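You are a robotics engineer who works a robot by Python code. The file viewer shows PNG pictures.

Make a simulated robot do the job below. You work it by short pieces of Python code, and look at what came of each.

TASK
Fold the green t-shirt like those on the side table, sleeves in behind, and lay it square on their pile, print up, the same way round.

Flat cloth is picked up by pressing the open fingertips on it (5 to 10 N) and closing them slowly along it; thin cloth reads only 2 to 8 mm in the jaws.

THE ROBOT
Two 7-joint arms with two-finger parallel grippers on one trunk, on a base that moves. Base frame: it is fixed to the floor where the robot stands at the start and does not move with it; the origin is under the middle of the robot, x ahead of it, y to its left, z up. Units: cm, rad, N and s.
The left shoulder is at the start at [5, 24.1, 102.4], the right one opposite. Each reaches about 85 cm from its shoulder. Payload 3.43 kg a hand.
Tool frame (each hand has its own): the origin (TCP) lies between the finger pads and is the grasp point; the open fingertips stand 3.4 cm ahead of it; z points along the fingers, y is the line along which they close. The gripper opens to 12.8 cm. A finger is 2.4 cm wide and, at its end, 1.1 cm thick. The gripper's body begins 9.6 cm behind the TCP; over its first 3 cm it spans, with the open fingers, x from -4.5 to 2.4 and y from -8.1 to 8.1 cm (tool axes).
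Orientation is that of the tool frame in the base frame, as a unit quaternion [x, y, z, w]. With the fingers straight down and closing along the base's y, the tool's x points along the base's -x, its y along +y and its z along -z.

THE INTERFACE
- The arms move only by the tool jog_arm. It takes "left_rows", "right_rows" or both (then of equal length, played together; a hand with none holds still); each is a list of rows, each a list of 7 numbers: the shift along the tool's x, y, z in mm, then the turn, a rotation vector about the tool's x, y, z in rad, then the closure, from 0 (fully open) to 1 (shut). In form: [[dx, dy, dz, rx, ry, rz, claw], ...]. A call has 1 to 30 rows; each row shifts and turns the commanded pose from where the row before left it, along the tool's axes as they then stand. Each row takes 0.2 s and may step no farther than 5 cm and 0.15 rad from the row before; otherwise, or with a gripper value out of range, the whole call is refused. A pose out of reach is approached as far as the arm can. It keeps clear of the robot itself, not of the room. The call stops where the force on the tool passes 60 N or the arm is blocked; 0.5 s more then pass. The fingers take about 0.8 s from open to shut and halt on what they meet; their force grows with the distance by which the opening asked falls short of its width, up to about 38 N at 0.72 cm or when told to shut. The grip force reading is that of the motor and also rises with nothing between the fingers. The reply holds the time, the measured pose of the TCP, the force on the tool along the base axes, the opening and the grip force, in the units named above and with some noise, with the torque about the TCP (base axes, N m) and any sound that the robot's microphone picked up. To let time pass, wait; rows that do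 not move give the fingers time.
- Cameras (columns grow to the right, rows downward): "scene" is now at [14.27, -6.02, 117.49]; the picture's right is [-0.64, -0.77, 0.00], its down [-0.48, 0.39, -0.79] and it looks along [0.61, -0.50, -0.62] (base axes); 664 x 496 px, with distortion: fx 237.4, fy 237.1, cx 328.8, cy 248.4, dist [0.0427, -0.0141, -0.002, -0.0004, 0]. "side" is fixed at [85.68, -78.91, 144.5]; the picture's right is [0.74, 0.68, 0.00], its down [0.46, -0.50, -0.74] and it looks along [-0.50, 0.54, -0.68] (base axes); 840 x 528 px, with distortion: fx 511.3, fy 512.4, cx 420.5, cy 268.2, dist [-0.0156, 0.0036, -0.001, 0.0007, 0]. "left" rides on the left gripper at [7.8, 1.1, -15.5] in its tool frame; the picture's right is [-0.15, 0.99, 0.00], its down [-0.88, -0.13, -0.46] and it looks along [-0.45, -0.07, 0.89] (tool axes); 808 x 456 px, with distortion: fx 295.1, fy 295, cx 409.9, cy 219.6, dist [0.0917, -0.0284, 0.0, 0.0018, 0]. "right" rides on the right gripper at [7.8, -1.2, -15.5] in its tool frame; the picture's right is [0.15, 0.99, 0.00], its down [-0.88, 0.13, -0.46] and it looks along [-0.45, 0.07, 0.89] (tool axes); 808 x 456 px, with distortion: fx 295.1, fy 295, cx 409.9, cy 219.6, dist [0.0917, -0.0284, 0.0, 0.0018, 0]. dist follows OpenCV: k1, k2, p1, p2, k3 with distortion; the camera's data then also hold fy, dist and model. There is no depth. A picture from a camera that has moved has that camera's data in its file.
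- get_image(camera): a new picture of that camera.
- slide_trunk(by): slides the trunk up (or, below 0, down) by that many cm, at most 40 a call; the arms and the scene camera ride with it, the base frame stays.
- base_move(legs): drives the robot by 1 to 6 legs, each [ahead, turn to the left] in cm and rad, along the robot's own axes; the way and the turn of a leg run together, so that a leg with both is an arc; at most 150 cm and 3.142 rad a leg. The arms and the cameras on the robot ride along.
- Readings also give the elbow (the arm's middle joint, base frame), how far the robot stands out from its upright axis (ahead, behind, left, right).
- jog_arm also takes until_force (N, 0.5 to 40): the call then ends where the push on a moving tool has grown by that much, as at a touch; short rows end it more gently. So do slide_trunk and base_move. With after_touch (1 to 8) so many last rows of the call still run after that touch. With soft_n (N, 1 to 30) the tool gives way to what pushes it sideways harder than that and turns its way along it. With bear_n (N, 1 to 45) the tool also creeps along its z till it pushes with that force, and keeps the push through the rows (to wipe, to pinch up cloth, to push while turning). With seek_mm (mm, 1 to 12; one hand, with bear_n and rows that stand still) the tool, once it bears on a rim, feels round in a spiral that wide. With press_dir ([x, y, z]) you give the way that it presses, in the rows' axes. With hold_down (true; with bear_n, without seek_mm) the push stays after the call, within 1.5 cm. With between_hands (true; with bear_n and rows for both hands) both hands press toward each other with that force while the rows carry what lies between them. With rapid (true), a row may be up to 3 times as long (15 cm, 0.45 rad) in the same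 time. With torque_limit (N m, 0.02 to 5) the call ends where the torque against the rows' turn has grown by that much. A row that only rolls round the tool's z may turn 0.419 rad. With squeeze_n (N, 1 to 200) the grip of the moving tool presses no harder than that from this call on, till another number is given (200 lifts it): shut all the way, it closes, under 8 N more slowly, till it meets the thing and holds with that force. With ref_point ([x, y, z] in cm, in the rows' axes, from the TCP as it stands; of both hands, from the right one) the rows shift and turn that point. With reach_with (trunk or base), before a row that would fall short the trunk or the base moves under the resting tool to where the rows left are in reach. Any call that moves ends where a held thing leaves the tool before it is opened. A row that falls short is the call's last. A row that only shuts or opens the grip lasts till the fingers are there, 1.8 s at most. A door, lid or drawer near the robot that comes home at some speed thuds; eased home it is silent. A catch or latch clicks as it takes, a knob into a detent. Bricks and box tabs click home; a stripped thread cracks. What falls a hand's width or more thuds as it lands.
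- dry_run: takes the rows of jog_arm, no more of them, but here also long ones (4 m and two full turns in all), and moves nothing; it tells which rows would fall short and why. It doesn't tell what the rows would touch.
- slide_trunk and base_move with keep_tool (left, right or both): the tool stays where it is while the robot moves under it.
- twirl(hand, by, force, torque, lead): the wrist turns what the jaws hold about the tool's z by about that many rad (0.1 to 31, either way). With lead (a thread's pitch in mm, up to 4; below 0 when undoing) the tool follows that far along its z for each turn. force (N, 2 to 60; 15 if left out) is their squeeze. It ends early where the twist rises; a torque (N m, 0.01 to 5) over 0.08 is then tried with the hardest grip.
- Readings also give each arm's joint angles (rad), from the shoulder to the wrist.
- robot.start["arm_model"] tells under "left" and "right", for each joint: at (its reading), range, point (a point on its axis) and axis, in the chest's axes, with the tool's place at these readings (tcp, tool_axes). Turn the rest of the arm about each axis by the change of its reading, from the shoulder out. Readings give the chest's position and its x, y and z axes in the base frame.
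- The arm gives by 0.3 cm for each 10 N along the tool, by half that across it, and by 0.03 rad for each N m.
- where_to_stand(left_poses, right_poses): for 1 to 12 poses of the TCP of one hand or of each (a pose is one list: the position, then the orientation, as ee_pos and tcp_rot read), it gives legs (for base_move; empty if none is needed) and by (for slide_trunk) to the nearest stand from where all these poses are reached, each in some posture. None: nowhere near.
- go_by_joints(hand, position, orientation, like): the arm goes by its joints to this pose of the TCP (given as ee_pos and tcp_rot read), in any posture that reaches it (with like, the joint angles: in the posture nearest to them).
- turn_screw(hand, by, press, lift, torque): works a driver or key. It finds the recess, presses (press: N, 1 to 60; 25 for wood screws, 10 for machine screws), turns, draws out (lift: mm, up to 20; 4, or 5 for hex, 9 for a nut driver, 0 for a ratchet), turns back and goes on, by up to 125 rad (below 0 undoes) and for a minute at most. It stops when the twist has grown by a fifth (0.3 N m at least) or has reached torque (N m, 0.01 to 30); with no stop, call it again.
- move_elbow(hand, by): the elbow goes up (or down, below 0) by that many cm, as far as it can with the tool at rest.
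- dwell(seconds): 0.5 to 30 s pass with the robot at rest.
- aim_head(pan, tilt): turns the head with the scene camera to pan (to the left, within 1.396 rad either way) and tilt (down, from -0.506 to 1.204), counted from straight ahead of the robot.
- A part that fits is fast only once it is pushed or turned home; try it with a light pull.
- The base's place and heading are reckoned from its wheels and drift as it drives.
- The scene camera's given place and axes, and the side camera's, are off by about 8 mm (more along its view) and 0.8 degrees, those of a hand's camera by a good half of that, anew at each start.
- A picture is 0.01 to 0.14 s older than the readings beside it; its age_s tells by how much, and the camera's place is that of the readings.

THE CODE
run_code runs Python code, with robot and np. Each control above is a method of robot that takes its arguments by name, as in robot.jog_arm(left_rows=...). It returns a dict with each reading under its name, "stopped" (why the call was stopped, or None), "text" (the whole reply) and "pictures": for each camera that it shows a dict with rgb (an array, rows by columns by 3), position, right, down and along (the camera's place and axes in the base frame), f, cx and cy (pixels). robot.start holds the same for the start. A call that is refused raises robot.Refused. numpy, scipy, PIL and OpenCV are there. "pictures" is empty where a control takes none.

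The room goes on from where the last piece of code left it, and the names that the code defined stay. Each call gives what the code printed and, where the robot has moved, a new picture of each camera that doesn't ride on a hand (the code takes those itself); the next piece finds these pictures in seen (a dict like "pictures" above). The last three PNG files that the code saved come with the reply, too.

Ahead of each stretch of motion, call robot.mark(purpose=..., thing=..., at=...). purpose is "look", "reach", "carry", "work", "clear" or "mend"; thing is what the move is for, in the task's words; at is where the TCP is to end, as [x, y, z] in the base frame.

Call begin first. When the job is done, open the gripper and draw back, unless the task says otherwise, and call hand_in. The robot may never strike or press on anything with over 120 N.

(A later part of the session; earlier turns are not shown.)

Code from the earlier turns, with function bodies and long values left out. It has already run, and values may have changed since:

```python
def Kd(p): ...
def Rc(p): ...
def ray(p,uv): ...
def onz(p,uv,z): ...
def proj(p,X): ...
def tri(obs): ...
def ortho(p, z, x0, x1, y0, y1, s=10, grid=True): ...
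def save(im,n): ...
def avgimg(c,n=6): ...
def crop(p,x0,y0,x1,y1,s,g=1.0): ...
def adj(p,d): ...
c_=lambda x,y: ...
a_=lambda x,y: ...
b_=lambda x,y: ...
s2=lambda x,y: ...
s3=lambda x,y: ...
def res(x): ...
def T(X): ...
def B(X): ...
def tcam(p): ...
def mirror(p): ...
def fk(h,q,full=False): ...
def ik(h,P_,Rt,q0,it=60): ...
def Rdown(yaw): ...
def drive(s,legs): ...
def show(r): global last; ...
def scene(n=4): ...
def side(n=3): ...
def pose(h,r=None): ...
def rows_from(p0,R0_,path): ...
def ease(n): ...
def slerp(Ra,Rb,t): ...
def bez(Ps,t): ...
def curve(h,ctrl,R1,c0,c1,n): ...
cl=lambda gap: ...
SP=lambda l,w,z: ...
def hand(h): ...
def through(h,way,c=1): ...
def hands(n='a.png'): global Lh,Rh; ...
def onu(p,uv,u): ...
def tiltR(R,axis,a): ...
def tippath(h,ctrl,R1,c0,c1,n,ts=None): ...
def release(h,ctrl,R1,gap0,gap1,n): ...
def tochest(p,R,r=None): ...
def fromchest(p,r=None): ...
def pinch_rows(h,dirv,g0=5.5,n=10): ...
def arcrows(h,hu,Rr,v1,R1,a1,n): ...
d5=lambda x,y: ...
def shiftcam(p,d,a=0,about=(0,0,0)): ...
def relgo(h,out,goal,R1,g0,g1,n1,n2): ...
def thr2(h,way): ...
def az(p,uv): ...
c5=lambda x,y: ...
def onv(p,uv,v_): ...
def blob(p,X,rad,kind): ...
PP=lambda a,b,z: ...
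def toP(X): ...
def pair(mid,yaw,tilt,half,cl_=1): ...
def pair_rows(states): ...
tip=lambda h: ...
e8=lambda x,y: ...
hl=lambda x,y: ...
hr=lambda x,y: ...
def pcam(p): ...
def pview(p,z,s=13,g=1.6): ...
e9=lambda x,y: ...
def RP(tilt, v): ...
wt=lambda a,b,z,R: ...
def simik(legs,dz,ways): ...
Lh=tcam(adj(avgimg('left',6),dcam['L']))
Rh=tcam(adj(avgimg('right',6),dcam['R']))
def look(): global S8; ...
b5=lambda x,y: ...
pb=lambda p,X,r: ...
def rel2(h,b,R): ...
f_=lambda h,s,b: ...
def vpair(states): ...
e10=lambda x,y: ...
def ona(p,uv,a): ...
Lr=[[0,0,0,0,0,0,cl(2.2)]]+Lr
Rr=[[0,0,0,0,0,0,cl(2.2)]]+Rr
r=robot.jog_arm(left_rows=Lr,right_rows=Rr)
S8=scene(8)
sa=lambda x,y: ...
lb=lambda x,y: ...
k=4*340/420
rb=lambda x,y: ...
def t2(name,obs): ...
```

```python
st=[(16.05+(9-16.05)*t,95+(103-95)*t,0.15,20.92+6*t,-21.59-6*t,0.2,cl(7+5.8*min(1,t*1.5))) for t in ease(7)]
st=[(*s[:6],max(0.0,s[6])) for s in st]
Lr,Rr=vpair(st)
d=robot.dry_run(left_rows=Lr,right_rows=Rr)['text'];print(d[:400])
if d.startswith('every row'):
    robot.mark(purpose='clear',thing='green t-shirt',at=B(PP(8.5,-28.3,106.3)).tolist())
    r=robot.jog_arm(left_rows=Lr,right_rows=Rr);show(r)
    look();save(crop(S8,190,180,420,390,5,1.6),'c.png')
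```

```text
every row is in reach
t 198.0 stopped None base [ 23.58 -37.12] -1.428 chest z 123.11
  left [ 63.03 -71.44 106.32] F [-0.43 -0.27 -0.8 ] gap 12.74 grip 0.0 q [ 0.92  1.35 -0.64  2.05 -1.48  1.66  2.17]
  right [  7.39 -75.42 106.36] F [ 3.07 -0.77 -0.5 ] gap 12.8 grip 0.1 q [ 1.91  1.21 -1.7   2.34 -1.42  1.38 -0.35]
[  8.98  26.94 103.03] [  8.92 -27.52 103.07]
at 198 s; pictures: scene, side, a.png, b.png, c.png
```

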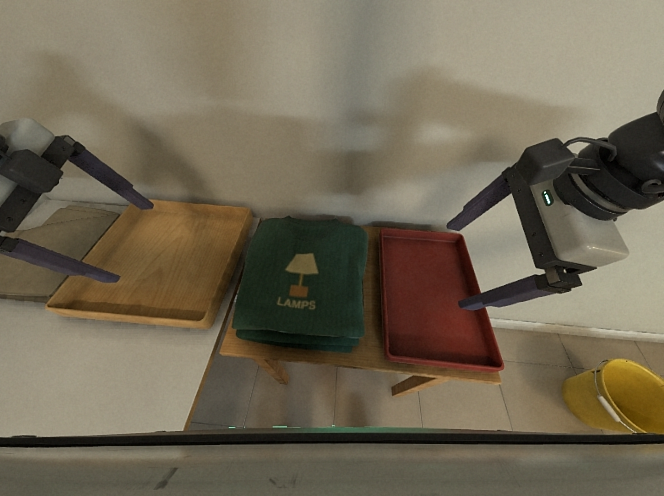

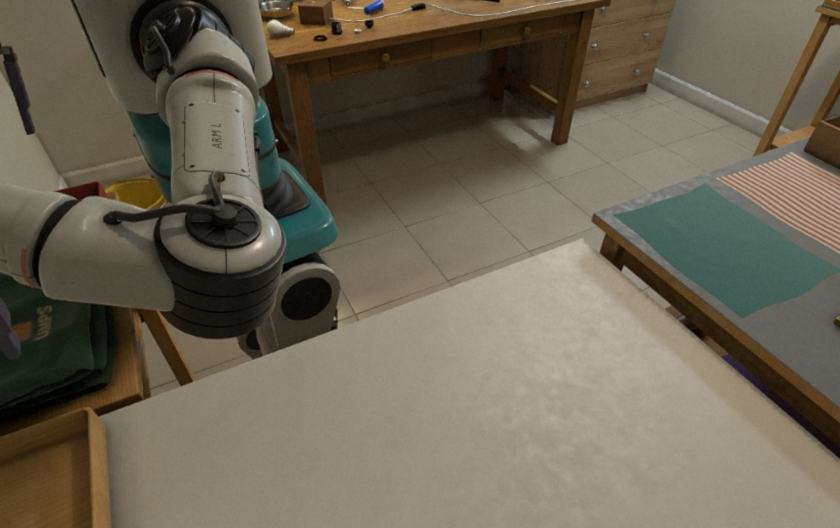

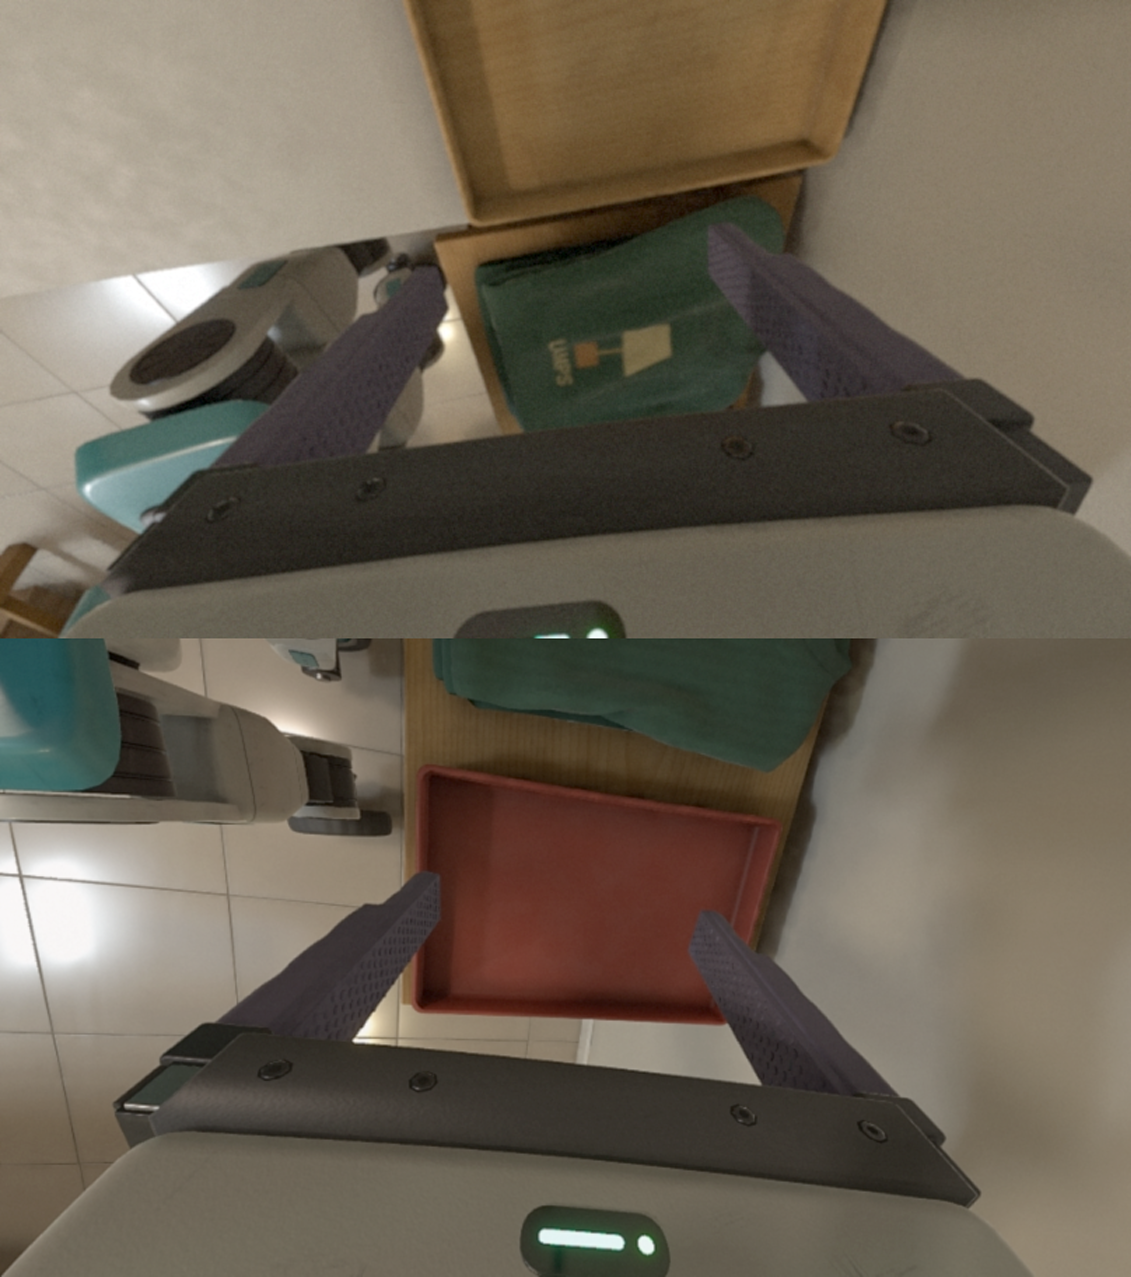

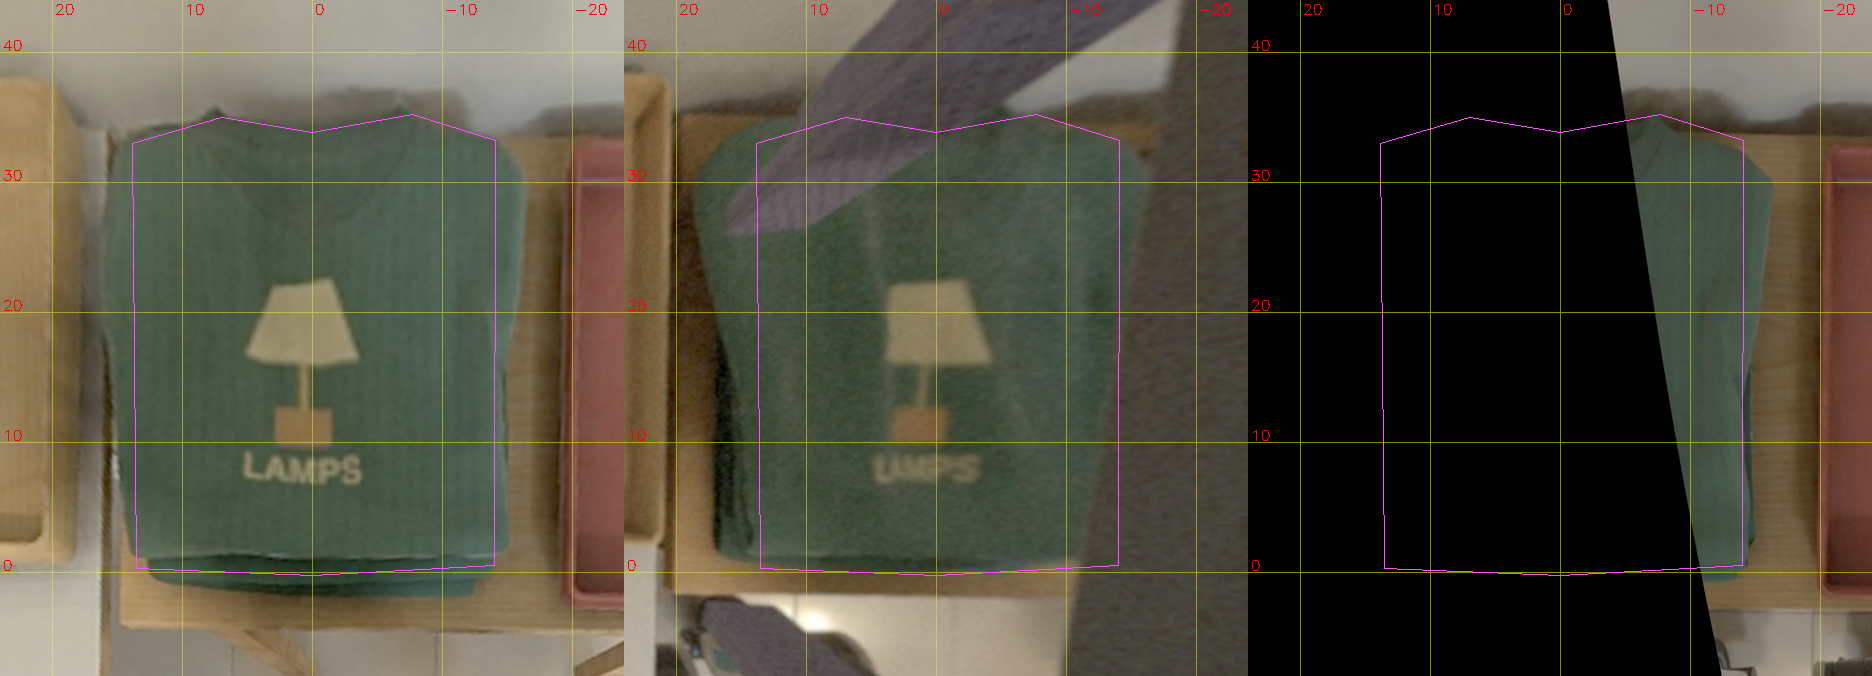

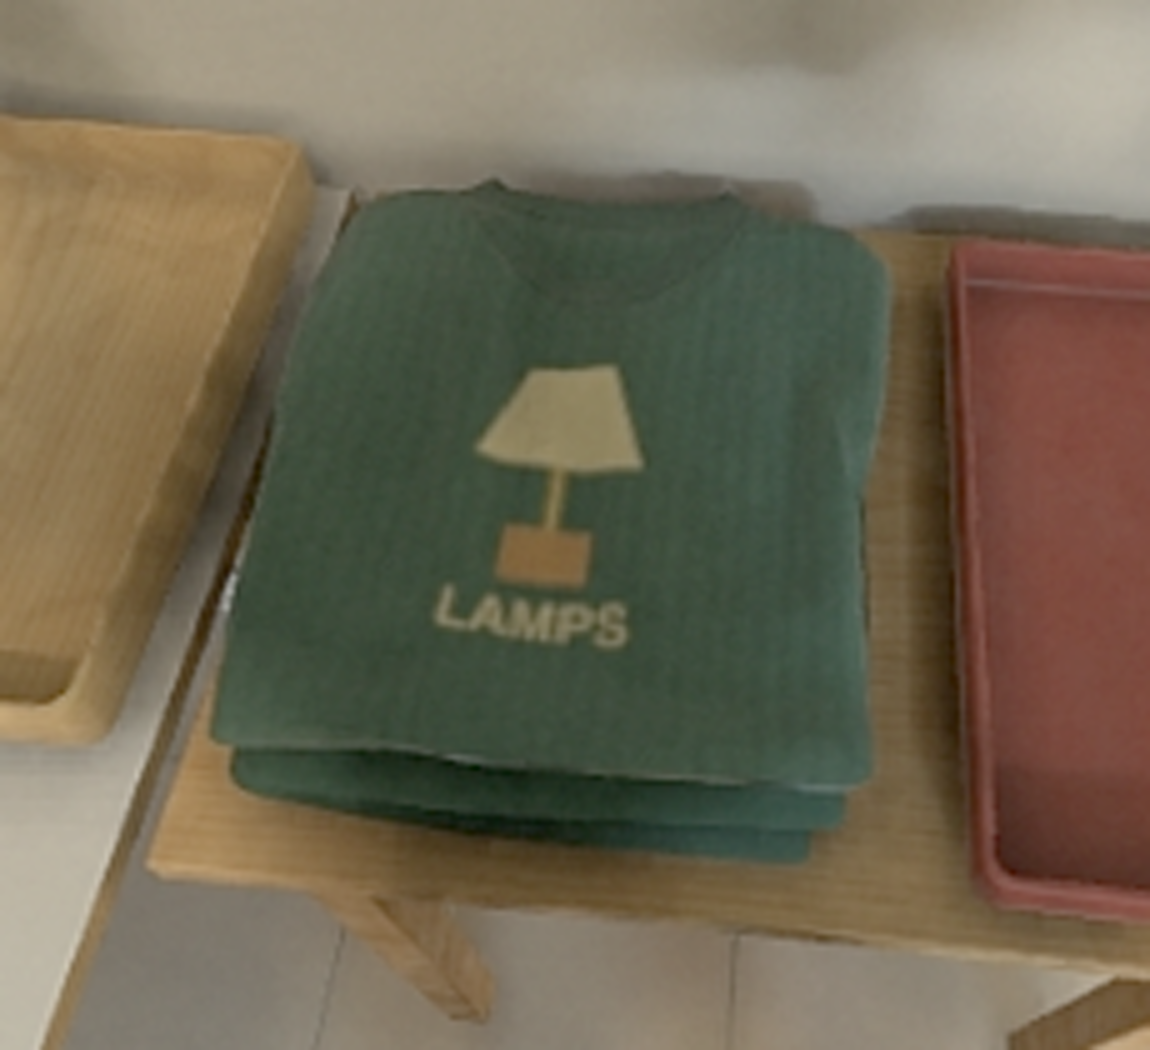

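Request:
hand_in()

```text
Handed in.
```

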